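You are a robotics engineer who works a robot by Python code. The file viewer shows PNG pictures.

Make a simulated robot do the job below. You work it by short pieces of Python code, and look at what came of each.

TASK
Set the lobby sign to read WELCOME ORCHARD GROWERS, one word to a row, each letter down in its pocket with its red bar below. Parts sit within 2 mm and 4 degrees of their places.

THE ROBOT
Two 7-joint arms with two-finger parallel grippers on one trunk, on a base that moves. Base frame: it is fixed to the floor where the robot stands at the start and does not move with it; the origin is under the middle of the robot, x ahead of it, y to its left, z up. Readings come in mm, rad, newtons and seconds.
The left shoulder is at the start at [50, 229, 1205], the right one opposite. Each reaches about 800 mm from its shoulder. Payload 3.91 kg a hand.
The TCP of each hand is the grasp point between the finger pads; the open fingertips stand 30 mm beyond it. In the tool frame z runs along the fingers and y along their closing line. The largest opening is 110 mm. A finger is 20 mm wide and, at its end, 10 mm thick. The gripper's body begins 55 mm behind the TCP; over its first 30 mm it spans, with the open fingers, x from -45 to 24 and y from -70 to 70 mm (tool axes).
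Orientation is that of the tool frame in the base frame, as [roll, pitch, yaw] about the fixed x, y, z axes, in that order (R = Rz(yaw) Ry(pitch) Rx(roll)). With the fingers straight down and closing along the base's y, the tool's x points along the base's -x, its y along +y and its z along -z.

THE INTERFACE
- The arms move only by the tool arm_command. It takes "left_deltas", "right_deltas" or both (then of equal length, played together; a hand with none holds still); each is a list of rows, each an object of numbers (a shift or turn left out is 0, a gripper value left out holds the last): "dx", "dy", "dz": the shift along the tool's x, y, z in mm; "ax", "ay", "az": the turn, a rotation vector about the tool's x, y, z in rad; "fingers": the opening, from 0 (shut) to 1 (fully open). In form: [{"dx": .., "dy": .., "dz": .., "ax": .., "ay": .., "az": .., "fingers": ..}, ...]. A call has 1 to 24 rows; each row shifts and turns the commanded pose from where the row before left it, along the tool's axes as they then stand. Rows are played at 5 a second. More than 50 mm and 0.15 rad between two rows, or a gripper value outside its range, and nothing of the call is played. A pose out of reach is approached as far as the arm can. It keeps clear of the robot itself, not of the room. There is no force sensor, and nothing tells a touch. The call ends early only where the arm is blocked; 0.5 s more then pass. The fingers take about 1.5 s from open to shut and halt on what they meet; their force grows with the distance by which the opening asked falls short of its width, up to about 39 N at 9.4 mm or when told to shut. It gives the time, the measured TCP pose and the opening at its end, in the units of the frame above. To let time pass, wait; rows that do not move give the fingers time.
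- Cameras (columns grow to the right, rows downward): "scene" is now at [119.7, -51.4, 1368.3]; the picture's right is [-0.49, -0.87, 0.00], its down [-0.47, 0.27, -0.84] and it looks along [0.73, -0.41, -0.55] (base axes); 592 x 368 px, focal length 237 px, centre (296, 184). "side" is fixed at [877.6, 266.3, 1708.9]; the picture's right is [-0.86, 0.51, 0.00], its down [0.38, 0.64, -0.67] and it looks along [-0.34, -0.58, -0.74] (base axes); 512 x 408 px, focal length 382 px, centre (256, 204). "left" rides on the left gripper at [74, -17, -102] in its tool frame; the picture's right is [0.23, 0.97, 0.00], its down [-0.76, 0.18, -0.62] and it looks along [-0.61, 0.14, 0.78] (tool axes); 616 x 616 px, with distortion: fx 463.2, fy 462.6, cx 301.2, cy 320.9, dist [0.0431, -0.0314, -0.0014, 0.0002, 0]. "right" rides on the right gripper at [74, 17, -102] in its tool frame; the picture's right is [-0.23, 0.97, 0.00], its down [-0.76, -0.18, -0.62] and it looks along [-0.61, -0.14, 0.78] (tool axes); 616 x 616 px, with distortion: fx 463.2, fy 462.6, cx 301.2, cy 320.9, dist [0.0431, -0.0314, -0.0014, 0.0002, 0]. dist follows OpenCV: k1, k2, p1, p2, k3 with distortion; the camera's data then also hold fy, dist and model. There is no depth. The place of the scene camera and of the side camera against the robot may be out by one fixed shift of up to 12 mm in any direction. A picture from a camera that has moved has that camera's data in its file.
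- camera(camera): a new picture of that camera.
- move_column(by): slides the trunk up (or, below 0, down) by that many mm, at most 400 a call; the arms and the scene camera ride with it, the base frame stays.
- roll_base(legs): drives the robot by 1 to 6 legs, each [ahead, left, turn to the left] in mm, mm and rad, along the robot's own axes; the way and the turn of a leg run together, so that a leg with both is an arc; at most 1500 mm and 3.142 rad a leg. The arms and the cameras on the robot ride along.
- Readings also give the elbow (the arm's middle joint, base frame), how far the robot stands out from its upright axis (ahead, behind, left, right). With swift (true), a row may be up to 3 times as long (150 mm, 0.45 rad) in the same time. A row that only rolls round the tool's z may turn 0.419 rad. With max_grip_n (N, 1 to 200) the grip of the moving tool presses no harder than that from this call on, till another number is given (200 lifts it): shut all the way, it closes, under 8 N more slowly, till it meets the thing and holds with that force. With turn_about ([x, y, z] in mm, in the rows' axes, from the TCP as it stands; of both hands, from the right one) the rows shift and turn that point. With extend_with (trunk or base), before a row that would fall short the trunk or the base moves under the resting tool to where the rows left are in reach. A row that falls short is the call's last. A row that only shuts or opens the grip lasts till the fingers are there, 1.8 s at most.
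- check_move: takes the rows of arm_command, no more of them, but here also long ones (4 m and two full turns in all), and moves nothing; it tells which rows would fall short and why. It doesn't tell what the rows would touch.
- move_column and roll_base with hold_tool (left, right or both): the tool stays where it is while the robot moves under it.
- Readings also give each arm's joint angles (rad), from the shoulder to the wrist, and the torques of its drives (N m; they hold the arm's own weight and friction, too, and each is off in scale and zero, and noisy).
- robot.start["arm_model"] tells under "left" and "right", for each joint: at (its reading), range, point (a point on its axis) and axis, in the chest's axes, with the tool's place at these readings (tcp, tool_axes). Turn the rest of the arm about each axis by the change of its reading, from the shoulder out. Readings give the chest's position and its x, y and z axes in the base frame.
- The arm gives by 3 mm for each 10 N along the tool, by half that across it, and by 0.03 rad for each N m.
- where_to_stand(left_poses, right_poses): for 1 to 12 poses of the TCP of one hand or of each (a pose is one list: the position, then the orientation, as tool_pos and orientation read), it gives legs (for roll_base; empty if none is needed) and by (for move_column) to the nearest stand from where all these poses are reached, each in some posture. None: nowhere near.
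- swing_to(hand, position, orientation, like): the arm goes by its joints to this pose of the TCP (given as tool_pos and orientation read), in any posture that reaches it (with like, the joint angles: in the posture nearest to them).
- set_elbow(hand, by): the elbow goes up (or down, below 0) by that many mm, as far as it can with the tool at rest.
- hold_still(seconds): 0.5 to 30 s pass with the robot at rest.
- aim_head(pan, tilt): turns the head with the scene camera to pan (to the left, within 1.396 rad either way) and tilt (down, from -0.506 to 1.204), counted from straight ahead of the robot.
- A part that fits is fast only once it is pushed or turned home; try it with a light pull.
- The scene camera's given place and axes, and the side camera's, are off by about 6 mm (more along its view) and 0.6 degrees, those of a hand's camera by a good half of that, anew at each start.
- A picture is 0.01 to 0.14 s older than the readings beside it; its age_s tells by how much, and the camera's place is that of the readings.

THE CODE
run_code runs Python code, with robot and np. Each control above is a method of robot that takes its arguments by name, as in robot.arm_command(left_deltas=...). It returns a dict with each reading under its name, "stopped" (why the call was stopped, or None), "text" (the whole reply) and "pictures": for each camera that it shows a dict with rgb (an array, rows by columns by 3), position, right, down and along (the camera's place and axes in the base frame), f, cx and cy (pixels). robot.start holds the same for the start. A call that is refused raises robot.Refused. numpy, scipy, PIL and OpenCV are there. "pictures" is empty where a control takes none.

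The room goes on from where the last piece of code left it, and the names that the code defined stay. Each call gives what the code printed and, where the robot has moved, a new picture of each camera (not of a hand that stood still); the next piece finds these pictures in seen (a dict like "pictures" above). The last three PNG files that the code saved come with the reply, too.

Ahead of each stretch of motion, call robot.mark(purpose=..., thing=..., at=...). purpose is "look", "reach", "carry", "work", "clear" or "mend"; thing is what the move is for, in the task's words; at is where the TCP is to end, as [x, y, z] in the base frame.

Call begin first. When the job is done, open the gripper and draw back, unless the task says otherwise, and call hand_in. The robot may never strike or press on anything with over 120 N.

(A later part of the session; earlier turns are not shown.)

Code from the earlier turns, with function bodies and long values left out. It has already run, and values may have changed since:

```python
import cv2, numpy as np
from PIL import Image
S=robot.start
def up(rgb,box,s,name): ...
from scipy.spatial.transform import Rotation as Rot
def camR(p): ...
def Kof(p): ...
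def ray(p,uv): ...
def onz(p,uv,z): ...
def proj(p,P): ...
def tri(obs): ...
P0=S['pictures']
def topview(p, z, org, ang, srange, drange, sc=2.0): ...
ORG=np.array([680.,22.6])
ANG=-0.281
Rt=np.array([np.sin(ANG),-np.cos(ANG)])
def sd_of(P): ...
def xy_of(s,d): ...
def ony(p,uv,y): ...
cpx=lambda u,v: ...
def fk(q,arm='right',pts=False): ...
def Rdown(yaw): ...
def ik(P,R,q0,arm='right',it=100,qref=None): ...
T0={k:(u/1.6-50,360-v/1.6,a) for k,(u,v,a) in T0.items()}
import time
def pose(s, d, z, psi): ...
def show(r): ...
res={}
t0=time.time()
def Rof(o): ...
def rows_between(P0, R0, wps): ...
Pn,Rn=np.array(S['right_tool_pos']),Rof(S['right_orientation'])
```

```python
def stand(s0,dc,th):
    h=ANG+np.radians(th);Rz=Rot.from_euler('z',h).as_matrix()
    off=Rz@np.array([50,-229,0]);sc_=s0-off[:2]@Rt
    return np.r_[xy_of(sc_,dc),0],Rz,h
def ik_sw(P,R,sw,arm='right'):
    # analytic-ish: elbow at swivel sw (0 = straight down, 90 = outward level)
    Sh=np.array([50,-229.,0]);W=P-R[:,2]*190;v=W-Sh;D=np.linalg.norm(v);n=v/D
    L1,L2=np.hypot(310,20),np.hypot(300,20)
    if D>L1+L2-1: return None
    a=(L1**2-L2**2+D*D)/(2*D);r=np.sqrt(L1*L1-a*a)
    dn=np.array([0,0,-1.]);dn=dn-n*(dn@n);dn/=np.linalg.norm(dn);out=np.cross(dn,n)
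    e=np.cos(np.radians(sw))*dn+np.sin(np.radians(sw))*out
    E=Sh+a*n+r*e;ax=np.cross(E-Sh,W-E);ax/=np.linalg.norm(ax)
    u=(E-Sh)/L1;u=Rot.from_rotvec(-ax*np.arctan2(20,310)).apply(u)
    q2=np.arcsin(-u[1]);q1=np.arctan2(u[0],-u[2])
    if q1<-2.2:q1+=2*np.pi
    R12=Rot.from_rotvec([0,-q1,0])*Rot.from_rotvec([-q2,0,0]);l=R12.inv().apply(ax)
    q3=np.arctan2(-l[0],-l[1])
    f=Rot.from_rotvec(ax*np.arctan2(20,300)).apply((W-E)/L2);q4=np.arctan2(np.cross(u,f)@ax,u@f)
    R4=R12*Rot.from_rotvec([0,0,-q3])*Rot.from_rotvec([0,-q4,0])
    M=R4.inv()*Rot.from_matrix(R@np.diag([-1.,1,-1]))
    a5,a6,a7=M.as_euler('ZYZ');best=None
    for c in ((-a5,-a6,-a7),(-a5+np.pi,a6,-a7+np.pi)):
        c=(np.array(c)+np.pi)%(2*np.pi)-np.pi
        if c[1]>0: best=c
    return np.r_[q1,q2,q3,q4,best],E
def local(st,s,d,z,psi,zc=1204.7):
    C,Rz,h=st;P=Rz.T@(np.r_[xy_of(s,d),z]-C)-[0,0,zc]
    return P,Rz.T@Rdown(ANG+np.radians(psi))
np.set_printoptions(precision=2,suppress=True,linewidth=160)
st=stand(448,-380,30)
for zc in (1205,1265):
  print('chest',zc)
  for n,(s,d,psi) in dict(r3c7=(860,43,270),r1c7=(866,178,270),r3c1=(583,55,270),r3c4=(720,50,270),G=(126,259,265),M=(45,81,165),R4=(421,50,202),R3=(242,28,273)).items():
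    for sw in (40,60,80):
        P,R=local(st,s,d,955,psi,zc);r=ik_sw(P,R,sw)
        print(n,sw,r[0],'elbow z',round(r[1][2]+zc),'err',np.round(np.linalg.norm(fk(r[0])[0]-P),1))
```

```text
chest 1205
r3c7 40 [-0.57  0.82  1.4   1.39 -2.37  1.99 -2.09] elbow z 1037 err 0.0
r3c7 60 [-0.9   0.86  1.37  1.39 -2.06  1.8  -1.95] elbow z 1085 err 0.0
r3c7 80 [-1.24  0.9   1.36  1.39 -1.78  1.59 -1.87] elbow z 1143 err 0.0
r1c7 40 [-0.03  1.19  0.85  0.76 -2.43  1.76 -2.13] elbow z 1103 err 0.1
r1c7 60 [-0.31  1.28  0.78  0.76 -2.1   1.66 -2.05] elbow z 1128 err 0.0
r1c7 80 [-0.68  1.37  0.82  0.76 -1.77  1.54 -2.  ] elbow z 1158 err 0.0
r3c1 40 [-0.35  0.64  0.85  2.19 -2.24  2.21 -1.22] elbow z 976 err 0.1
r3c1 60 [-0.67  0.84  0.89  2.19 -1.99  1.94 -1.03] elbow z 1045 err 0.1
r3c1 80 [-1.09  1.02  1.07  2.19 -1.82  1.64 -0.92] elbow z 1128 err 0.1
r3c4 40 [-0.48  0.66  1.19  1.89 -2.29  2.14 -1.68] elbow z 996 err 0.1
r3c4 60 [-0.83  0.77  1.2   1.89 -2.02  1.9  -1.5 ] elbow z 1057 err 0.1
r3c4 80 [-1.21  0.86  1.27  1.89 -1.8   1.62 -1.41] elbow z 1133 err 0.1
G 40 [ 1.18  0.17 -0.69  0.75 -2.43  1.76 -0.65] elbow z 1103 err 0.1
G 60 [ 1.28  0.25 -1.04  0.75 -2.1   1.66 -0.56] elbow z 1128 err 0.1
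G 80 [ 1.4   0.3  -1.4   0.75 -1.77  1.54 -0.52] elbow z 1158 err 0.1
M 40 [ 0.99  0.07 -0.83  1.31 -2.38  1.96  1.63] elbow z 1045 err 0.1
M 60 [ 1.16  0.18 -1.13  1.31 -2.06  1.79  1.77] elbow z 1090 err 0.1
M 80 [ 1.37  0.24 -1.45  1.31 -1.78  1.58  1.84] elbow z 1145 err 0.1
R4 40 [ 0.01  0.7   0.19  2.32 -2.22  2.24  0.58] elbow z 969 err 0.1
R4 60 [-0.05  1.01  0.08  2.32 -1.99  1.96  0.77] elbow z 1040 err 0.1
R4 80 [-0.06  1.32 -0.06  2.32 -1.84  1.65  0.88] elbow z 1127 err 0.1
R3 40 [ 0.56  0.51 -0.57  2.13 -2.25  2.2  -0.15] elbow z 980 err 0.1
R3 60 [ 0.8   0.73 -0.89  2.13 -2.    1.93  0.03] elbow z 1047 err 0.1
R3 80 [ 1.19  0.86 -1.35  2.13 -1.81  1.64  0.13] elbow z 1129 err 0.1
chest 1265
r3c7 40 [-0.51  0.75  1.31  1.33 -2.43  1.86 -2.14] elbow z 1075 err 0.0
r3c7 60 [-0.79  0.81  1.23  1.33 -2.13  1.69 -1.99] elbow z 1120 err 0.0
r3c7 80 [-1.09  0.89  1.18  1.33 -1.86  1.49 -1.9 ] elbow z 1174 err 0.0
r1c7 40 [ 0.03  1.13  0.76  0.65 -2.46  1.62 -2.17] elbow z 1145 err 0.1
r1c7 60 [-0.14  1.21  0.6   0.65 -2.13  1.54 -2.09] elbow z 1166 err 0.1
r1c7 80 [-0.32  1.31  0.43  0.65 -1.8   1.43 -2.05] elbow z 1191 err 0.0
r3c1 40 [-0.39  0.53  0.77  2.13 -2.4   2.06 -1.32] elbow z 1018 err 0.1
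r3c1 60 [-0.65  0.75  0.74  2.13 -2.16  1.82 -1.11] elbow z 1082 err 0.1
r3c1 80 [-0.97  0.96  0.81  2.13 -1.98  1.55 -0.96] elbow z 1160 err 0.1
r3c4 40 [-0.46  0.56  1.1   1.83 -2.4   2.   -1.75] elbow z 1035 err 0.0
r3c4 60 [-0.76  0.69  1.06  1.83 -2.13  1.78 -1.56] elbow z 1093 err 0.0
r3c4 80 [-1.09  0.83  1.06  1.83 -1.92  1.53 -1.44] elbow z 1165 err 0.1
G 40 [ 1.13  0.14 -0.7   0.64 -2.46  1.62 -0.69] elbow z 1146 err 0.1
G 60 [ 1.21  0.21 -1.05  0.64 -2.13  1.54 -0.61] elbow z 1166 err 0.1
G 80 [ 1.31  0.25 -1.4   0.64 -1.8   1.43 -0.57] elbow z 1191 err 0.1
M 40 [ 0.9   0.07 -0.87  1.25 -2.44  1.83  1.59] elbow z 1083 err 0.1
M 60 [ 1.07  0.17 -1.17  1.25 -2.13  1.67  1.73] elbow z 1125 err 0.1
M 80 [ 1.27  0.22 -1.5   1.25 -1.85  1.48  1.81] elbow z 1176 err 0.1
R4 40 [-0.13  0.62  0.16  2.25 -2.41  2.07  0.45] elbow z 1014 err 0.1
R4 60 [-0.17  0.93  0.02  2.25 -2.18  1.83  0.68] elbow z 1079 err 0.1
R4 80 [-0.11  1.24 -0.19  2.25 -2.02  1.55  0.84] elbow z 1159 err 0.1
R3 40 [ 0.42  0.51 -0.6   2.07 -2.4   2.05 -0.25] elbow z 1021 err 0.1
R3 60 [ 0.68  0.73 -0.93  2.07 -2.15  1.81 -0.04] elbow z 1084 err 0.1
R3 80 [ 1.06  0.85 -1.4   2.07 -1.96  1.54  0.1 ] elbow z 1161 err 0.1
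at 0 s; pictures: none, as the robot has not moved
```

```python
LOG=[]
def keep(r,tag):
    LOG.append(dict(tag=tag,r=r));return r
def brief(r):
    print('stopped',r['stopped'],'t',r['time_s'],'R',r['right_tool_pos'],r['right_orientation'],'w',r['right_width'],'q',r['right_joint angles'],'base',r['robot x, y, heading'],'chest',r['chest position'])
PL,RL=np.array(S['left_tool_pos']),Rof(S['left_orientation'])
tgt=np.array([300,310,1207.]);n=9
u=np.linspace(0,1,n+1)[1:];u=0.6*u+0.4*(3*u**2-2*u**3)
rows=rows_between(PL,RL,[(PL+(tgt-PL)*k,RL,None) for k in u])
c=robot.check_move(left_deltas=rows);print(c['text'])
def leg_to(cur,xy,h):
    x,y,h0=cur;d=Rot.from_euler('z',-h0).apply([xy[0]-x,xy[1]-y,0])[:2];t=h-h0
    if abs(t)<1e-4: return [float(d[0]),float(d[1]),0.]
    A=np.array([[np.sin(t),-(1-np.cos(t))],[1-np.cos(t),np.sin(t)]])/t
    a=np.linalg.solve(A,d);return [float(a[0]),float(a[1]),float(t)]
if 'every row' in c['text']:
    robot.mark(purpose='clear',thing='left hand, out of the way of the letters',at=tgt.tolist())
    r=keep(robot.arm_command(left_deltas=rows),'park');print(r['text']);print(r['pictures'].keys())
    robot.mark(purpose='reach',thing='letter S',at=[*map(float,xy_of(33,280)),955])
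    r=keep(robot.move_column(by=50),'col');brief(r)
    stA=stand(260,-382,30);leg=leg_to(r['robot x, y, heading'],stA[0][:2],stA[2]);print(leg,stA[0],stA[2])
    r=keep(robot.roll_base(legs=[leg]),'A');brief(r);print(r['text'])
```

```text
every row is in reach
time_s: 2.3
left_tool_pos: [299.9, 311.7, 1206.8]
left_orientation: [-3.14, 0.001, 3.141]
left_width: 110.0
left_joint angles: [2.119, 1.302, -1.45, 2.149, -1.056, 2.011, -2.168]
left_joint torques: [6.11, -3.29, 5.12, -2.61, -0.03, 0.09, 0.16]
left_elbow: [136.4, 523.4, 1261.6]
right_tool_pos: [268.7, -316.9, 1230.3]
right_orientation: [-3.14, -0.001, 3.141]
right_width: 109.8
right_joint angles: [0.148, 2.004, 0.471, 2.173, -0.848, 1.782, -2.384]
right_joint torques: [1.9, 7.36, 4.54, -5.61, -0.11, 0.0, 0.08]
right_elbow: [48.3, -508.3, 1345.7]
left joints allow a turn about the tool's z of: [0.698, -5.236]
trunk travel left (down, up): [-425.0, 78.0]
robot x, y, heading: [-0.8, 1.0, -0.002]
stands out: [347.0, 295.0, 586.0, 580.0]
chest position: [-0.0, 0.1, 1204.5]
chest axes: [[1.0, -0.0001, 0.0001], [0.0001, 1.0, 0.0], [-0.0001, 0.0, 1.0]]
head pan, tilt: [-0.517, 0.578]
dict_keys([])
stopped None t 3.5 R [268.5, -318.5, 1279.0] [-3.14, -0.001, 3.139] w 109.8 q [0.148, 2.0, 0.469, 2.176, -0.85, 1.78, -2.382] base [-0.8, 1.0, -0.002] chest [1.0, 1.2, 1255.4]
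[293.69320714675916, 9.18540517606164, 0.2445987755982988] [288.94  45.25   0.  ] 0.2425987755982988
stopped None t 5.9 R [625.0, -203.0, 1279.3] [3.14, -0.001, -2.905] w 109.8 q [0.148, 2.002, 0.469, 2.175, -0.85, 1.78, -2.384] base [287.0, 40.0, 0.24] chest [288.0, 42.9, 1255.6]
time_s: 5.9
left_tool_pos: [507.0, 415.5, 1257.5]
left_orientation: [3.141, -0.002, -2.901]
left_width: 110.0
left_joint angles: [2.121, 1.299, -1.456, 2.149, -1.058, 2.009, -2.166]
left_joint torques: [6.77, -2.61, 5.16, -2.4, -0.04, 0.01, 0.15]
left_elbow: [298.6, 581.5, 1309.9]
right_tool_pos: [625.0, -203.0, 1279.3]
right_orientation: [3.14, -0.001, -2.905]
right_width: 109.8
right_joint angles: [0.148, 2.002, 0.469, 2.175, -0.85, 1.78, -2.384]
right_joint torques: [1.99, 6.73, 4.6, -5.48, -0.1, 0.0, 0.09]
right_elbow: [452.4, -439.1, 1397.6]
trunk travel left (down, up): [-475.0, 28.0]
robot x, y, heading: [287.0, 40.0, 0.24]
stands out: [348.0, 295.0, 586.0, 580.0]
chest position: [288.0, 42.9, 1255.6]
chest axes: [[0.9718, 0.236, -0.0004], [-0.236, 0.9718, 0.0], [0.0004, 0.0001, 1.0]]
head pan, tilt: [-0.517, 0.578]
at 6 s; pictures: scene, right, left, side
```

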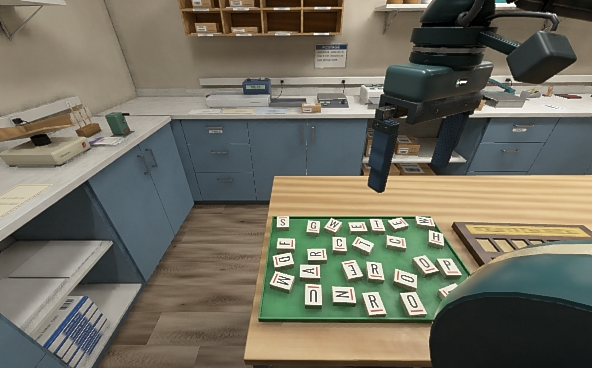

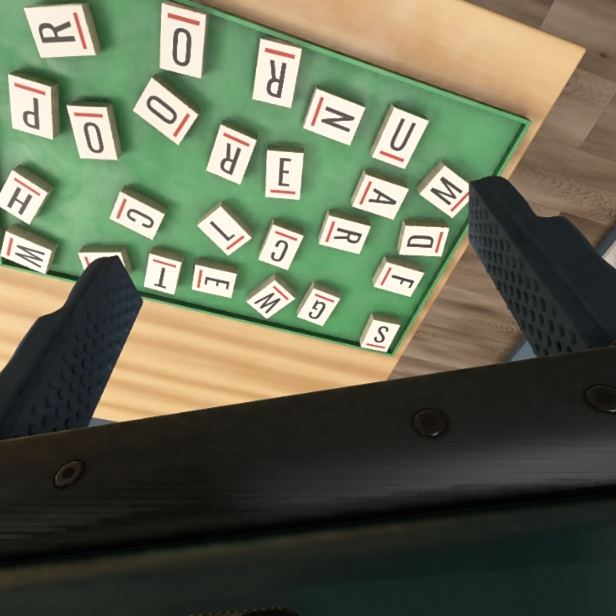

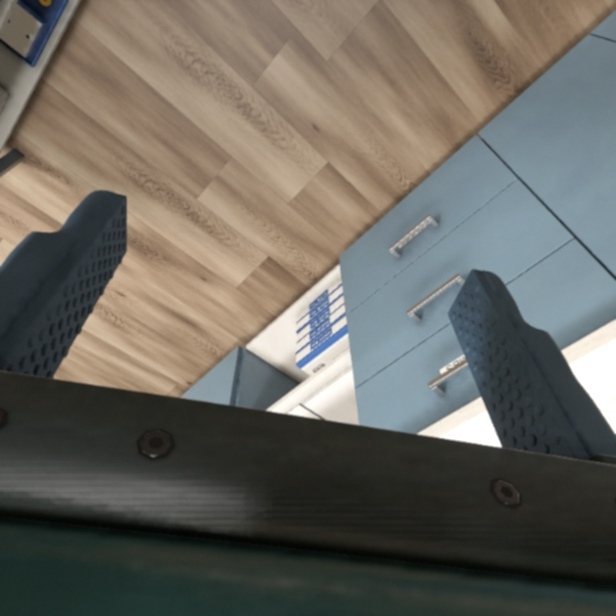

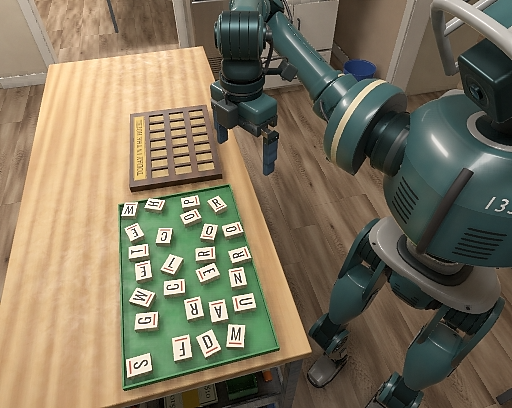

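```python
from scipy.optimize import least_squares
from scipy.ndimage import map_coordinates, gaussian_filter
import copy,pickle
VIEWS=[]
def grab(tag,n=4,rd=None):
    ims=[];
    for i in range(n):
        r=robot.camera(camera='right');p=r['pictures']['right'];ims.append(p['rgb'].astype('f4'))
    p=dict(p);p['img']=np.mean(ims,0);p['rgb']=np.clip(p['img']+.5,0,255).astype('u1');p['tag']=tag
    p['rd']={k:v for k,v in (rd or r).items() if k not in('pictures','text')};p['spread']=float(np.std(ims,0).mean())
    VIEWS.append(p);return p
v0=grab('A');print(v0['spread'],v0['rd'].keys(),v0['position'],v0['age_s'])
def blobs(p,minA=150):
    im=p['rgb'].astype(int);m=((im.min(2)>175)&(im.max(2)-im.min(2)<45)).astype('u1')
    cs,_=cv2.findContours(m,cv2.RETR_EXTERNAL,cv2.CHAIN_APPROX_NONE)
    return [c[:,0,:].astype(float) for c in cs if cv2.contourArea(c)>minA]
B=blobs(v0);print(len(B))
sd2=seen['side']
for z in (915,920,925,930):
    out=[]
    for c in B:
        Q=sd_of(onz(v0,c,z)).astype('f4');(cx,cy),(w,h),a=cv2.minAreaRect(Q);out.append((cx,cy,min(w,h),max(w,h)))
    out=np.array(out);e=[]
    for k,t in T0.items():
        i=np.argmin(np.hypot(*(out[:,:2]-t[:2]).T));e.append(out[i,:2]-t[:2])
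    print(z,np.median(e,0),np.median(out[:,2:],0))
Image.fromarray(topview(v0,922,ORG,ANG,(-30,520),(-30,340),2.4)).save('a.png')
up(v0['rgb'],(130,0,450,240),4,'b.png')
print(v0['rgb'][47,198],v0['rgb'][18,183],v0['rgb'][100,230])
```

```text
5.56109619140625 dict_keys(['stopped', 'taken']) [ 548.9 -203.5 1380.5] 0.047
26
915 [8.86 3.18] [36.4  48.66]
920 [9.44 0.87] [36.   48.14]
925 [ 9.21 -1.67] [35.61 47.62]
930 [ 9.72 -3.8 ] [35.22 47.1 ]
[250 245 229] [194  98  86] [110 164 114]
at 6 s; pictures: a.png, b.png
```

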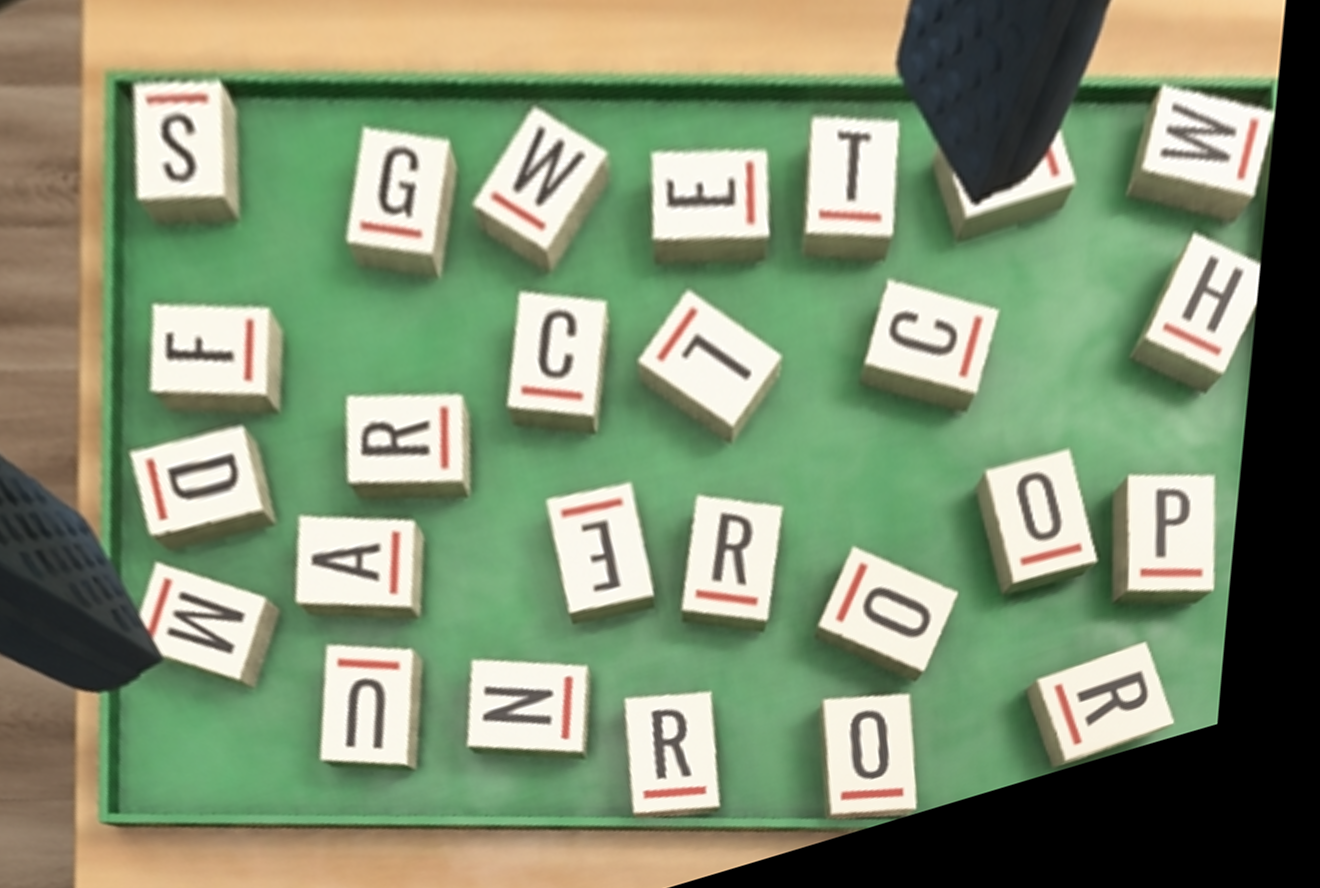

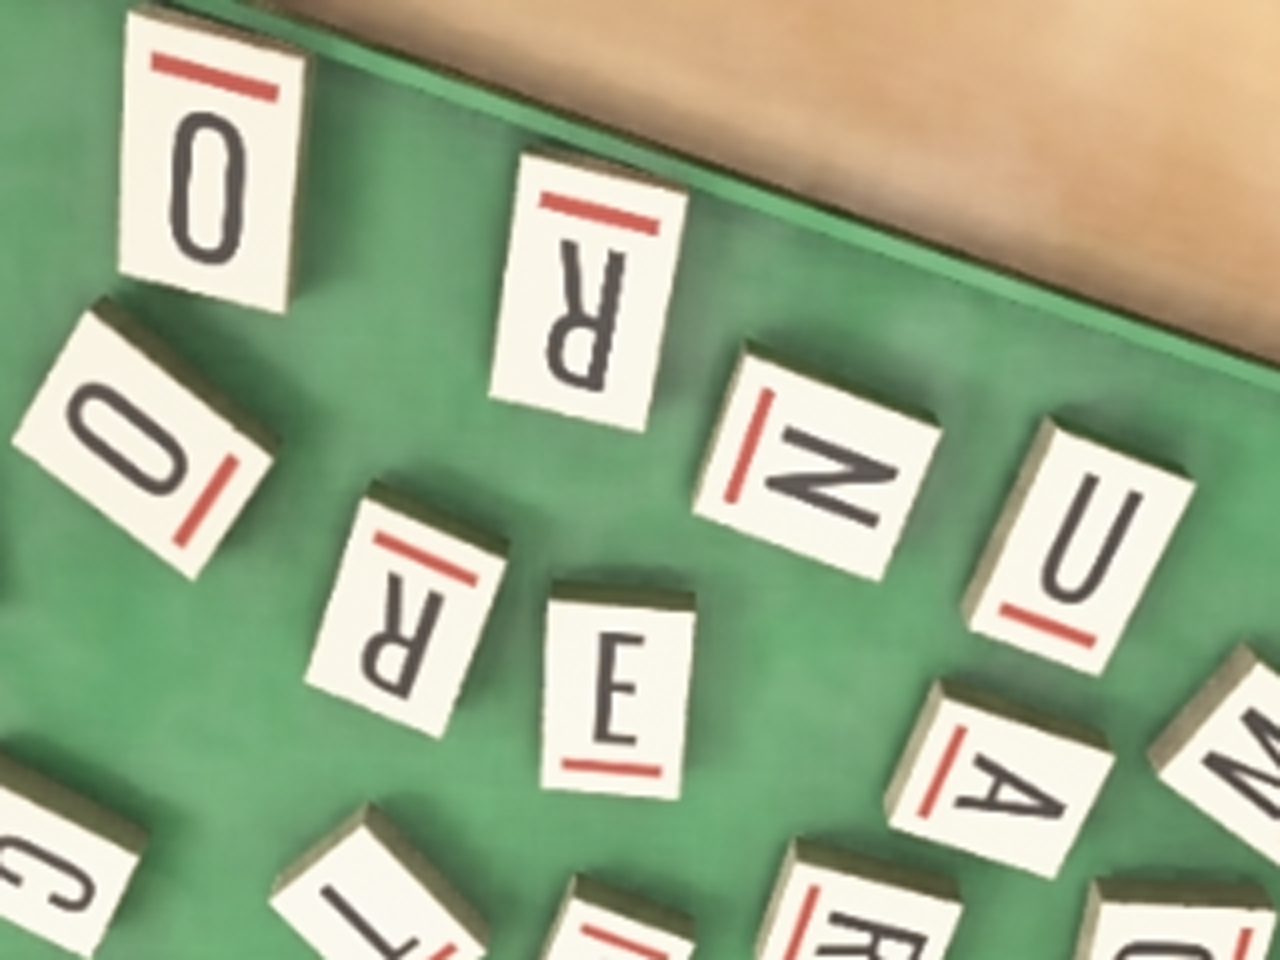

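```python
CUR=LOG[-1]['r']
def chest_local(r,P,R):
    A=np.array(r['chest axes']).T
    return A.T@(np.array(P)-np.array(r['chest position'])),A.T@R
def Rpsi(psi): return Rdown(ANG+np.radians(psi))
P=np.r_[xy_of(45,276),1030];R=Rpsi(272)
like=ik_sw(*chest_local(CUR,P,R),62)[0];print(like,P)
# joint-space preview
q0=np.array(CUR['right_joint angles']);A=np.array(CUR['chest axes']).T
for u in np.linspace(0,1,9):
    p,rr,Ps,_=fk(q0+(like-q0)*u,pts=True);pw=A@p+CUR['chest position'];print(sd_of(pw).round(),round(pw[2]),'tilt',round(np.degrees(np.arccos(-rr[2,2]))),'elbow z',round(Ps[3][2]+1255))
robot.mark(purpose='reach',thing='letter S',at=[*map(float,xy_of(42,280)),942])
r=keep(robot.swing_to(hand='right',position=P.tolist(),orientation=Rot.from_matrix(R).as_euler('xyz').tolist(),like=like.tolist()),'swing');brief(r);CUR=r
v1=grab('overS',rd=r);print(v1['position'])
```

```text
[ 1.23  0.55 -0.98  1.05 -2.03  1.75 -0.72] [ 932.7   -97.17 1030.  ]
code12:12: RuntimeWarning: invalid value encountered in arccos
  p,rr,Ps,_=fk(q0+(like-q0)*u,pts=True);pw=A@p+CUR['chest position'];print(sd_of(pw).round(),round(pw[2]),'tilt',round(np.degrees(np.arccos(-rr[2,2]))),'elbow z',round(Ps[3][2]+1255))
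Traceback (most recent call last):
  File "code12", line 12, in <module>
    p,rr,Ps,_=fk(q0+(like-q0)*u,pts=True);pw=A@p+CUR['chest position'];print(sd_of(pw).round(),round(pw[2]),'tilt',round(np.degrees(np.arccos(-rr[2,2]))),'elbow z',round(Ps[3][2]+1255))
                                                                                                                   ~~~~~^^^^^^^^^^^^^^^^^^^^^^^^^^^^^^^^^
ValueError: cannot convert float NaN to integer
at 6 s; pictures: none, as the robot has not moved
```

```python
for u in np.linspace(0,1,9):
    p,rr,Ps,_=fk(q0+(like-q0)*u,pts=True);pw=A@p+CUR['chest position'];print(sd_of(pw).round(),round(pw[2]),'tilt',round(np.degrees(np.arccos(np.clip(-rr[2,2],-1,1)))),'elbow z',round(Ps[3][2]+1255))
robot.mark(purpose='reach',thing='letter S',at=[*map(float,xy_of(42,280)),942])
r=keep(robot.swing_to(hand='right',position=P.tolist(),orientation=Rot.from_matrix(R).as_euler('xyz').tolist(),like=like.tolist()),'swing');brief(r);CUR=r
v1=grab('overS',rd=r);print(v1['position'])
```

```text
[232.   9.] 1280 tilt 0 elbow z 1394
[256.  68.] 1273 tilt 11 elbow z 1339
[275. 123.] 1245 tilt 18 elbow z 1285
[277. 171.] 1201 tilt 23 elbow z 1235
[256. 210.] 1148 tilt 24 elbow z 1194
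[215. 238.] 1098 tilt 23 elbow z 1167
[160. 256.] 1058 tilt 19 elbow z 1154
[101. 267.] 1034 tilt 11 elbow z 1157
[ 45. 276.] 1030 tilt 0 elbow z 1174
stopped None t 9.1 R [932.3, -97.7, 1029.9] [3.14, 0.0, 1.32] w 109.8 q [1.234, 0.559, -1.002, 1.049, -2.014, 1.745, -0.714] base [287.4, 40.1, 0.24] chest [287.4, 43.5, 1257.1]
[ 968.9  -30.  1130.8]
at 9 s; pictures: scene, right, side
```

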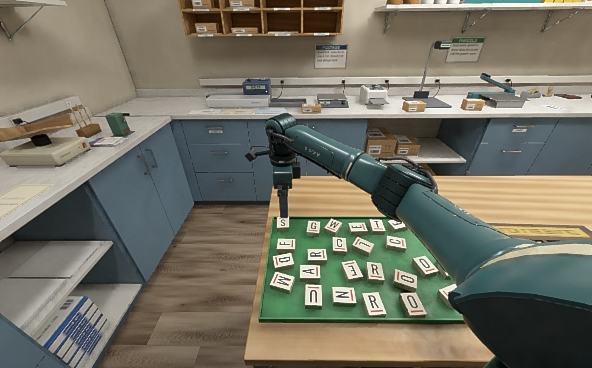

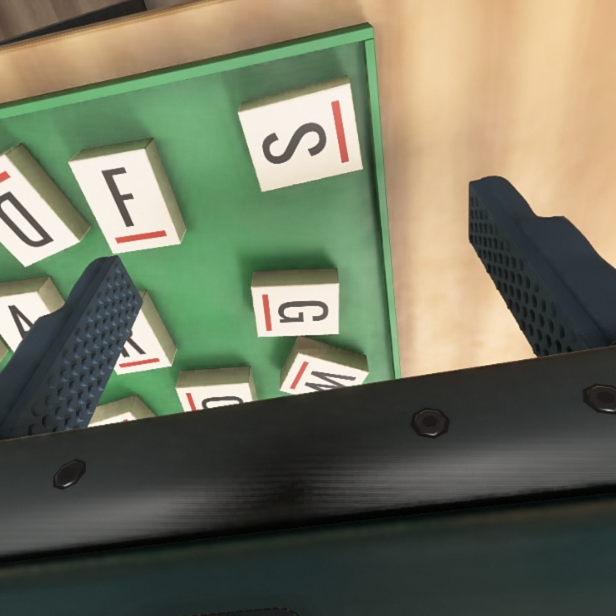

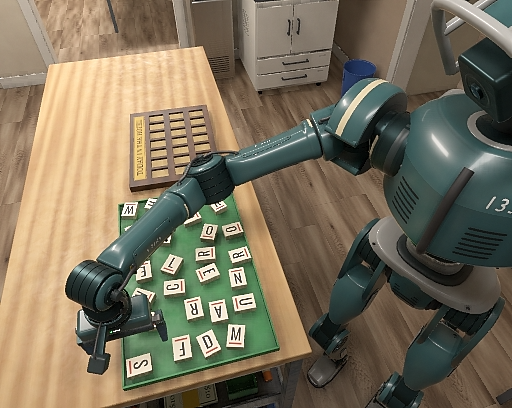

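```python
def toolpose(rd): return np.array(rd['right_tool_pos'],float),Rof(rd['right_orientation'])
def fkworld(rd):
    A=np.array(rd['chest axes']).T;p,rr=fk(rd['right_joint angles']);return A@p+rd['chest position'],A@rr
for p,rd in [(P0['right'],S),(v0,LOG[2]['r']),(v1,LOG[3]['r'])]:
    for nm,(Pt,Rt_) in (('read',toolpose(rd)),('fk',fkworld(rd))):
        print(nm,Pt,Rt_.T@(p['position']-Pt),np.round(Rot.from_matrix(Rt_.T@camR(p)).as_rotvec()*1000,1))
print(seen['right']['position'],seen['right']['along'].tolist(),v1['along'].tolist())
up(v1['rgb'],(220,10,420,210),5,'a.png')
up(v1['rgb'],(430,150,616,380),5,'b.png')
up(v1['rgb'],(0,230,186,450),5,'c.png')
```

```text
read [ 268.9 -316.9 1230.3] [  73.71   15.7  -101.25] [-478.7 -602.  1725.8]
fk [ 269.01 -318.16 1229.82] [  73.76   16.96 -101.78] [-477.8 -601.7 1724.8]
read [ 625.  -203.  1279.3] [  74.2    17.51 -101.1 ] [-478.8 -604.3 1722.4]
fk [ 624.61 -202.87 1279.64] [  73.78   17.18 -100.82] [-479.3 -602.8 1723.7]
read [ 932.3  -97.7 1029.9] [  74.67   18.81 -100.87] [-478.6 -603.9 1720.3]
fk [ 932.25  -97.18 1031.03] [ 74.13  18.86 -99.8 ] [-479.7 -602.4 1722. ]
[ 968.9  -30.  1130.8] [-0.2866, -0.5543, -0.7815] [-0.2866, -0.5543, -0.7815]
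at 9 s; pictures: a.png, b.png, c.png
```

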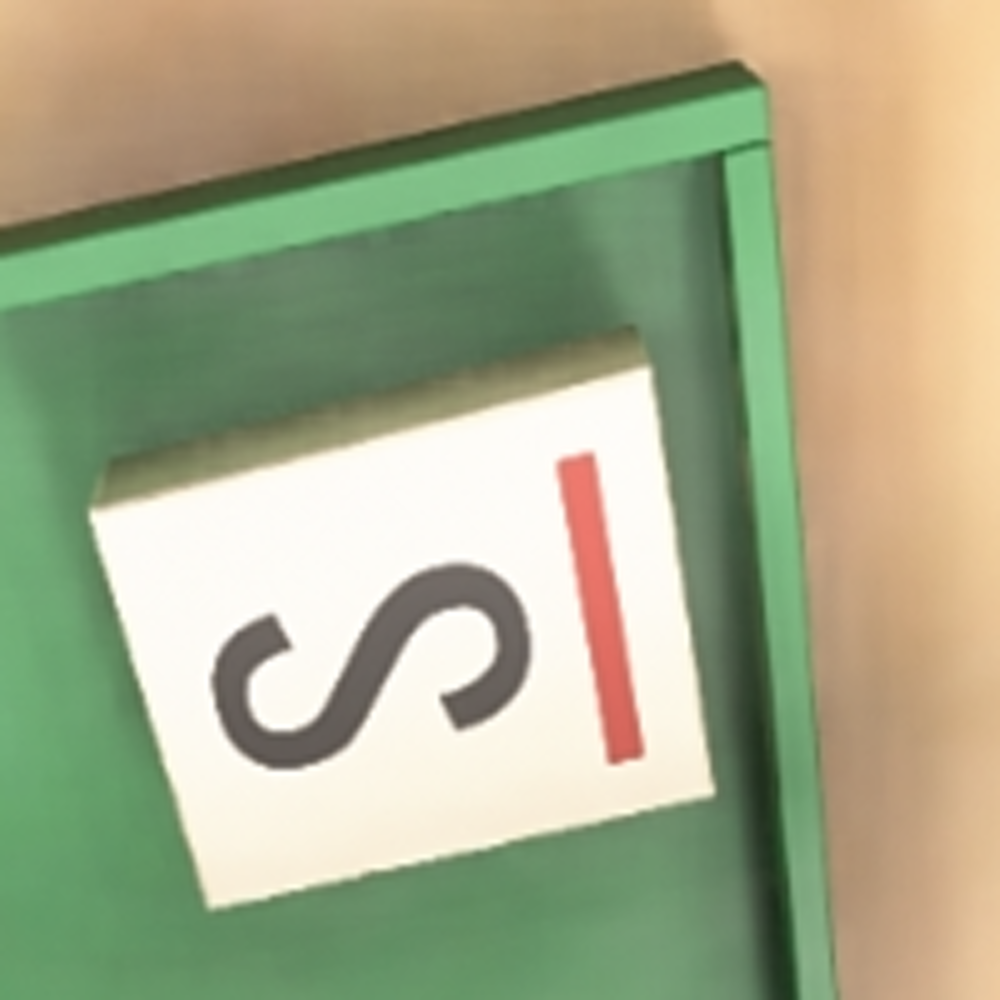

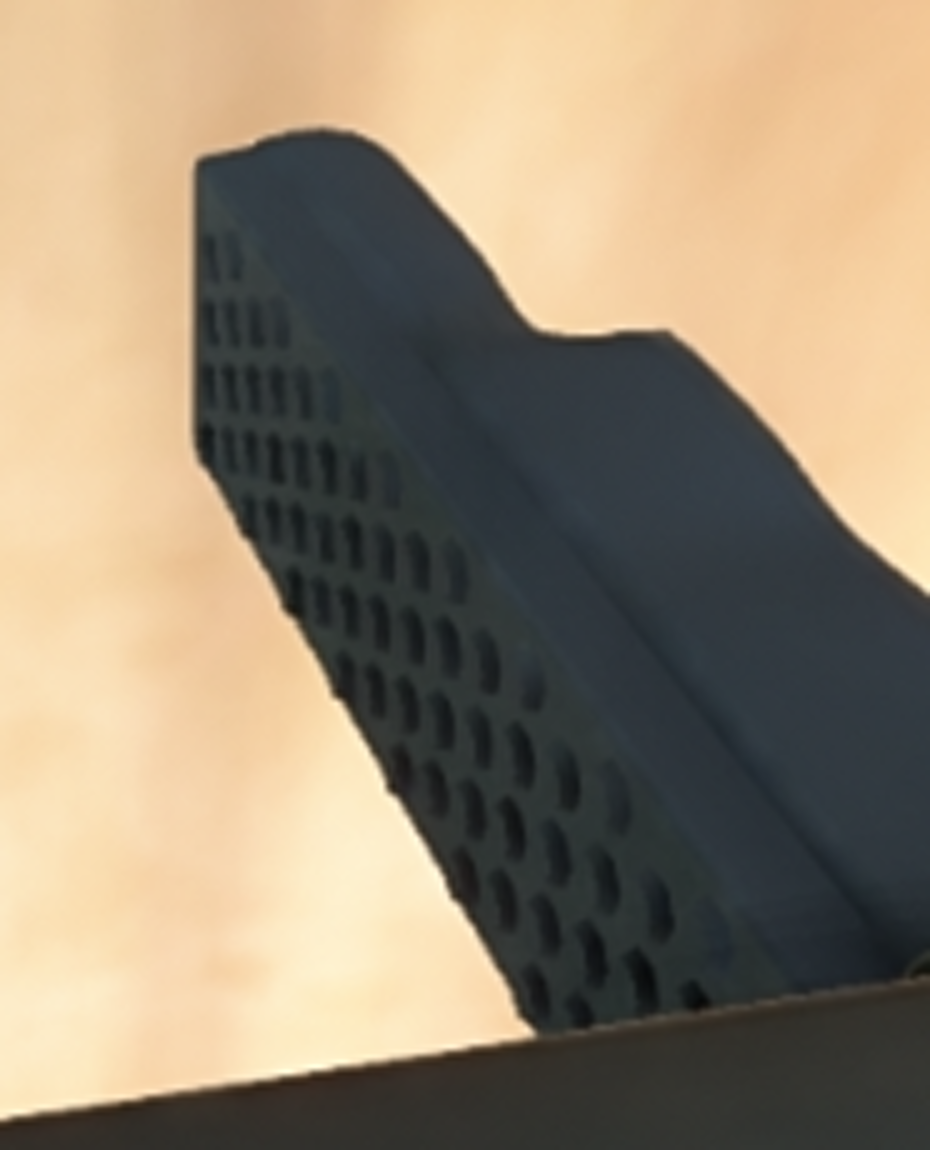

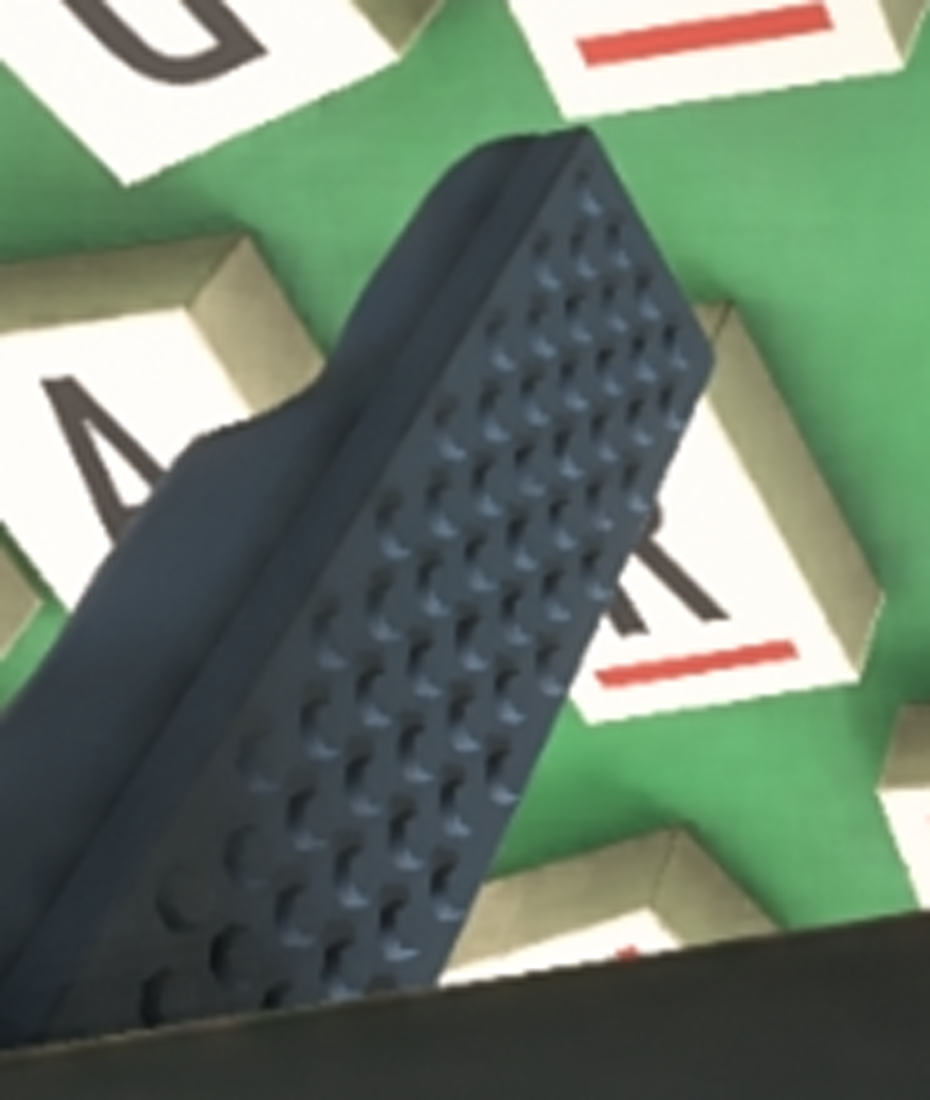

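```python
from scipy.sparse import lil_matrix
KK=Kof(v0);DD=np.array(v0['dist'],float);FF=463.
MT0=np.array([74.,17.2,-101.6]);MR0=Rot.from_rotvec([-0.4787,-0.6028,1.7232]).as_matrix()
def orth(R): return Rot.from_matrix(R).as_matrix()
def settool(v):
    Rc=orth(camR(v))@MR0.T;Pc=np.array(v['position'])-Rc@MT0
    Ps=[Pc];Rs=[Rc];w=[2.]
    if 'right_tool_pos' in v['rd']:
        for P_,R_ in (toolpose(v['rd']),fkworld(v['rd'])): Ps.append(P_);Rs.append(R_);w.append(1.)
    w=np.array(w)/sum(w);v['P0']=w@np.array(Ps);v['R0']=Rot.from_matrix(np.array(Rs)).mean(w).as_matrix();v['dv']=np.zeros(6)
    v['obs']=[]
v0['rd']=LOG[2]['r'];settool(v0);settool(v1)
G=dict(mt=np.zeros(3),mr=np.zeros(3),W=36.,L=48.,zt=921.,bias=0.)
def rv(a): return cv2.Rodrigues(np.asarray(a,float))[0]
def vtool(v,dv=None):
    dv=v['dv'] if dv is None else dv
    return v['P0']+dv[:3],rv(dv[3:])@v['R0']
def vcam(v,g=None,dv=None):
    g=g or G;P,R=vtool(v,dv)
    return P+R@(MT0+g['mt']),R@rv(g['mr'])@MR0
def cal(v):
    C,R=vcam(v);p=dict(v);p['position']=C;p['right'],p['down'],p['along']=R.T;return p
def undist(uv): return cv2.undistortPoints(np.array(uv,float).reshape(-1,1,2),KK,DD).reshape(-1,2)
def box(x,y,a,W,L,z):
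    # a: heading of the letter's up direction; corners ccw from bottom-left
    u=np.array([np.cos(a),np.sin(a)]);r=np.array([u[1],-u[0]])
    c=np.array([[-1,-1],[1,-1],[1,1],[-1,1]])*[W/2,L/2]
    return np.c_[np.array([x,y])+c[:,:1]*r+c[:,1:]*u,np.full(4,z)]
def samp(img,pts): return map_coordinates(img,[pts[...,1],pts[...,0]],order=1,mode='nearest')
def handmask(v):
    if 'mask' not in v:
        im=cv2.GaussianBlur(v['img'],(0,0),1.5)
        m=((im[...,0]<95)&(im[...,2]>im[...,0]+2)&(im[...,2]>im[...,1]-12)).astype('u1')
        m=cv2.morphologyEx(m,cv2.MORPH_OPEN,np.ones((5,5),'u1'))
        yy,xx=np.mgrid[:616,:616];m[yy>438-xx*0.152]=1
        n,lab=cv2.connectedComponents(m);m=(lab==lab[600,300]).astype('u1')
        v['mask']=cv2.dilate(m,np.ones((9,9),'u1')).astype('f4')
    return v['mask']
def find_edge(v,p,A,B,inner,rad,chan,pol=1,minc=25,trim=.1,occl=None,minfrac=.3):
    # pol=+1: the inner side is brighter
    uv=proj(p,[A,B]);Lp=np.linalg.norm(uv[1]-uv[0]);n=int(np.clip(Lp/1.5,8,60))
    if not np.isfinite(Lp) or Lp>900 or Lp<8: return None
    c=(np.array([A,B])-p['position'])@camR(p)
    if (c[:,2]<20).any() or (np.abs(c[:,:2]/c[:,2:]).min(0)>.9).any() or np.abs(c[:,:2]/c[:,2:]).max()>1.3: return None
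    t=np.linspace(trim,1-trim,n);pts=proj(p,A+(B-A)*t[:,None]);d=(uv[1]-uv[0])/Lp;nn=np.array([d[1],-d[0]])
    if (proj(p,inner)[0]-uv[0])@nn>0: nn=-nn
    ok=(pts.min(1)>rad+3)&(pts.max(1)<612-rad)&(samp(handmask(v),pts)<.5)
    if occl is not None: ok&=samp(occl,pts)<.5
    if ok.sum()<max(5,minfrac*n): return None
    pts=pts[ok];o=np.arange(-rad-2,rad+2.01,.25)
    pr=samp(chan,pts[:,None]+o[None,:,None]*nn)
    g=-pol*(pr[:,8:]-pr[:,:-8]);oo=o[4:-4]
    gi=g[:,4:-4].argmax(1)+4;gm=g[np.arange(len(g)),gi]
    win=np.abs(oo[None]-oo[gi][:,None])<=1.5;w=np.clip(g-.4*gm[:,None],0,None)*win
    off=(w*oo).sum(1)/np.maximum(w.sum(1),1e-6);ok=gm>minc
    if ok.sum()<max(5,minfrac*n): return None
    q=undist(pts[ok]+off[ok,None]*nn)*FF;e=undist(uv)*FF;d=(e[1]-e[0])/np.linalg.norm(e[1]-e[0]);m=np.array([d[1],-d[0]])
    x=(q-e[0])@d;y=(q-e[0])@m
    from scipy.stats import siegelslopes
    k,b=siegelslopes(y,x)[:2]
    for it in range(2):
        inl=np.abs(y-k*x-b)<.6
        if inl.sum()<max(5,minfrac*n): return None
        k,b=np.polyfit(x[inl],y[inl],1)
    xs=x[inl].mean()+np.array([-1,1])*x[inl].std()
    return (e[0]+xs[:,None]*d+(k*xs+b)[:,None]*m)/FF,int(inl.sum())
def line_res(C,R,A,B,q):
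    # signed px distance; positive = to the outside for a ccw outline seen from above
    a=(A-C)@R;b=(B-C)@R;l=np.cross(a,b);l=l/np.linalg.norm(l[...,:2],axis=-1,keepdims=True)
    return FF*(np.einsum('...j,...kj->...k',l[...,:2],q)+l[...,2:])
TILES={k:np.r_[xy_of(s+9.3,d),ANG+np.radians(a+90)] for k,(s,d,a) in T0.items()}
GONE=set()
def tile_edges(v,p,cn,rad,**kw):
    ch=v['img'][...,2]*.6+v['img'][...,0]*.4;out=[]
    for j in range(4):
        r=find_edge(v,p,cn[j],cn[(j+1)%4],cn.mean(0),rad,ch,**kw)
        if r: out.append((j,r[0],r[1]))
    return out
def obs_tiles(v,rad):
    p=cal(v);v['obs']=[o for o in v['obs'] if o[0]!='tile']
    for k,t in TILES.items():
        if k in v.setdefault('gone',set(GONE)): continue
        for j,q,n in tile_edges(v,p,box(*t,G['W'],G['L'],G['zt']),rad): v['obs'].append(('tile',k,j,q,n))
def snap_tiles(v):
    p=cal(v)
    for c in blobs(v):
        Q=onz(p,c,G['zt'])[:,:2].astype('f4');(cx,cy),(w,h),a=cv2.minAreaRect(Q)
        if not(33<min(w,h)<39 and 45<max(w,h)<51): continue
        k=min(TILES,key=lambda k:np.hypot(*(TILES[k][:2]-[cx,cy])));a=np.radians(a if w>h else a+90)
        a=TILES[k][2]+(a-TILES[k][2]+np.pi/2)%np.pi-np.pi/2
        yield k,np.array([cx,cy,a])
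for k,t in list(snap_tiles(v0)): TILES[k]=t
for k,t in snap_tiles(v1): print(k,sd_of(t)-sd_of(TILES[k]),np.degrees(t[2]-TILES[k][2]))
FING=np.array([[10,55,30],[-10,55,30],[10,-55,30],[-10,-55,30.]]);FUV=np.array([(469,181.6),(469,240.6),(116.6,254.8),(142.6,301.2)])
P,R=vtool(v1);print(proj(cal(v1),P+FING@R.T)-FUV)
```

```text
W1 [-7.49 -4.01] 0.1862411499023511
R1 [-6.35 -4.77] 0.07878875732422787
G [-7.79 -4.43] 0.5728988647461261
D [-7.82 -5.05] 0.19124603271485877
F [-7.94 -4.68] -0.32691192626953464
S [-8.39 -3.65] 0.9613952636718363
[[ 8.07  2.2 ]
 [ 7.59  2.45]
 [13.45  3.23]
 [13.31  4.73]]
at 9 s; pictures: none, as the robot has not moved
```

```python
PRI=dict(mt=(np.zeros(3),3.),mr=(np.zeros(3),.007),W=(36.,1.),L=(48.,1.),zt=(921.,10.),bias=(0.,.2),fy=(0.3,.5),fx=(0.,.5),fz=(0.,.5))
for k in ('fy','fx','fz'): G.setdefault(k,PRI[k][0])
def obs_line(o,g,tiles,v):
    if o[0]=='tile':
        cn=box(*tiles[o[1]],g['W'],g['L'],g['zt']);return cn[o[2]],cn[(o[2]+1)%4],g['bias']
def distort(n):
    x,y=n[...,0],n[...,1];k1,k2,p1,p2,_=DD;r2=x*x+y*y;g=1+k1*r2+k2*r2*r2
    return np.stack([(x*g+2*p1*x*y+p2*(r2+2*x*x))*KK[0,0]+KK[0,2],(y*g+p1*(r2+2*y*y)+2*p2*x*y)*KK[1,1]+KK[1,2]],-1)
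def proj_tool(X,g=None):
    g=g or G;c=(np.array(X,float)-MT0-g['mt'])@(rv(g['mr'])@MR0);return distort(c[...,:2]/c[...,2:])
SV=np.array([.4,.4,.4,.001,.001,.001])
def BA(views,gkeys=None,verbose=True):
    gkeys=gkeys or list(PRI);tk=sorted({o[1] for v in views for o in v['obs'] if o[0]=='tile'})
    x0=[];sl={};n=0
    def add(key,val):
        nonlocal n;val=np.atleast_1d(val).astype(float);sl[key]=slice(n,n+len(val));n+=len(val);x0.append(val)
    for k in gkeys: add(k,G[k])
    ng=n
    for k in tk: add(('t',k),TILES[k])
    for i,v in enumerate(views): add(('v',i),v['dv'])
    x0=np.concatenate(x0)
    def un(x):
        g=dict(G)
        for k in gkeys: g[k]=x[sl[k]].copy() if np.ndim(G[k]) else float(x[sl[k]][0])
        return g,{k:x[sl[('t',k)]] for k in tk}
    Q=[np.array([o[3] for o in v['obs']]) for v in views];Wt=[np.array([min(1,np.sqrt(o[4]/25))/.12 for o in v['obs']]) for v in views]
    def f(x):
        g,tiles=un(x);out=[]
        for i,v in enumerate(views):
            dv=x[sl[('v',i)]];C,R=vcam(v,g,dv)
            if len(v['obs']):
                Ls=[obs_line(o,g,tiles,v) for o in v['obs']]
                r=line_res(C,R,np.array([l[0] for l in Ls]),np.array([l[1] for l in Ls]),Q[i])-np.array([l[2] for l in Ls])[:,None]
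                r=(r*Wt[i][:,None]).ravel();out.append(np.sign(r)*np.sqrt(2*4*(np.sqrt(1+r*r/4)-1)))
            out.append(dv/SV)
        X=FING+np.c_[np.sign(FING[:,0])*g['fx'],np.sign(FING[:,1])*g['fy'],np.full(4,g['fz'])]
        out.append((proj_tool(X,g)-FUV).ravel()/.7)
        for k in gkeys: out.append(np.atleast_1d((g[k]-PRI[k][0])/PRI[k][1]))
        for k in tk: out.append((tiles[k]-x0[sl[('t',k)]])/[20,20,.3])
        return np.concatenate(out)
    m=len(f(x0));Sp=lil_matrix((m,n),dtype=int);Sp[:,:ng]=1;row=0
    for i,v in enumerate(views):
        for o in v['obs']:
            Sp[row:row+2,sl[('v',i)]]=1
            if o[0]=='tile': Sp[row:row+2,sl[('t',o[1])]]=1
            row+=2
        Sp[row:row+6,sl[('v',i)]]=1;row+=6
    row=m-3*len(tk)
    for k in tk: Sp[row:row+3,sl[('t',k)]]=1;row+=3
    from scipy.optimize._numdiff import approx_derivative,group_columns
    Sp=Sp.tocsr();grp=group_columns(Sp);x=x0.copy();r=f(x)
    for it in range(15):
        J=approx_derivative(f,x,method='2-point',abs_step=1e-6,sparsity=(Sp,grp),f0=r).toarray()
        H=J.T@J;dx=-np.linalg.solve(H,J.T@r);st=1
        while st>.01:
            r2=f(x+st*dx)
            if r2@r2<r@r: break
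            st/=2
        else: break
        dc=r@r-r2@r2;x=x+st*dx;r=r2
        if dc<.05: break
    sig=np.sqrt(np.diag(np.linalg.inv(H)));g,tiles=un(x);G.update(g)
    for k in tk: TILES[k]=tiles[k].copy()
    for i,v in enumerate(views): v['dv']=x[sl[('v',i)]].copy()
    if verbose:
        print('rms',np.sqrt(r@r/m).round(2),m,it)
        print('; '.join(f"{k}={np.round(np.array(G[k])*(1000 if k=='mr' else 1),3)}±{np.round(sig[sl[k]]*(1000 if k=='mr' else 1),2)}" for k in gkeys))
        for v in views[-8:]: print(v['tag'],len(v['obs']),v['dv']*[1,1,1,1e3,1e3,1e3])
obs_tiles(v0,3)
sv=dict(TILES);sn=dict(snap_tiles(v1));TILES.clear();TILES.update({k:sn[k] for k in 'SFGD'});obs_tiles(v1,4);TILES.clear();TILES.update(sv)
print(len(v0['obs']),len(v1['obs']))
BA(VIEWS)
for v in VIEWS: obs_tiles(v,2.5)
BA(VIEWS)
def overlay(v,name,boxx=(0,0,616,460),s=2,extra=()):
    p=cal(v);x0,y0,x1,y1=boxx;im=cv2.resize(v['rgb'][y0:y1,x0:x1],None,fx=s,fy=s,interpolation=cv2.INTER_CUBIC)
    def pl(P,col):
        c=(P-p['position'])@camR(p)
        if (c[:,2]<20).any() or np.abs(c[:,:2]/c[:,2:]).max()>1.2: return
        uv=(proj(p,P)-[x0,y0]+.5)*s-.5;cv2.polylines(im,[np.round(uv*16).astype(np.int32)],True,col,1,cv2.LINE_AA,4)
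    for k,t in TILES.items():
        if k not in v.get('gone',GONE): pl(box(*t,G['W'],G['L'],G['zt']),(255,0,255))
    for P,col in extra: pl(P,col)
    for o in v['obs']:
        for uv in distort(o[3]): cv2.circle(im,tuple(np.round((uv-[x0,y0]+.5)*s-.5).astype(int).tolist()),2,(0,0,255),-1)
    Image.fromarray(im).save(name)
overlay(v0,'a.png');overlay(v1,'b.png')
```

```text
101 14
rms 2.96 341 14
mt=[-2.11  1.76  1.62]±[0.59 0.29 1.01]; mr=[ -0.54  -3.06 -13.04]±[1.26 1.34 1.58]; W=35.564±[0.12]; L=47.56±[0.13]; zt=920.851±[0.91]; bias=0.278±[0.05]; fy=0.061±[0.39]; fx=-0.34±[0.14]; fz=-0.045±[0.49]
A 101 [-0.13  0.41  0.17 -0.75  0.01  0.88]
overS 14 [ 0.09 -0.47 -0.17 -0.48 -0.61 -0.  ]
rms 0.52 349 7
mt=[-2.39  2.08  1.55]±[0.52 0.25 0.98]; mr=[ 0.11 -1.33 -9.8 ]±[0.94 0.98 1.56]; W=35.653±[0.09]; L=47.613±[0.11]; zt=921.163±[0.85]; bias=0.219±[0.03]; fy=0.062±[0.37]; fx=-0.35±[0.13]; fz=-0.043±[0.49]
A 101 [ 0.09  0.12  0.24 -0.18 -0.26  0.32]
overS 18 [-0.08 -0.11 -0.24  0.05 -0.37 -0.14]
at 9 s; pictures: a.png, b.png
```

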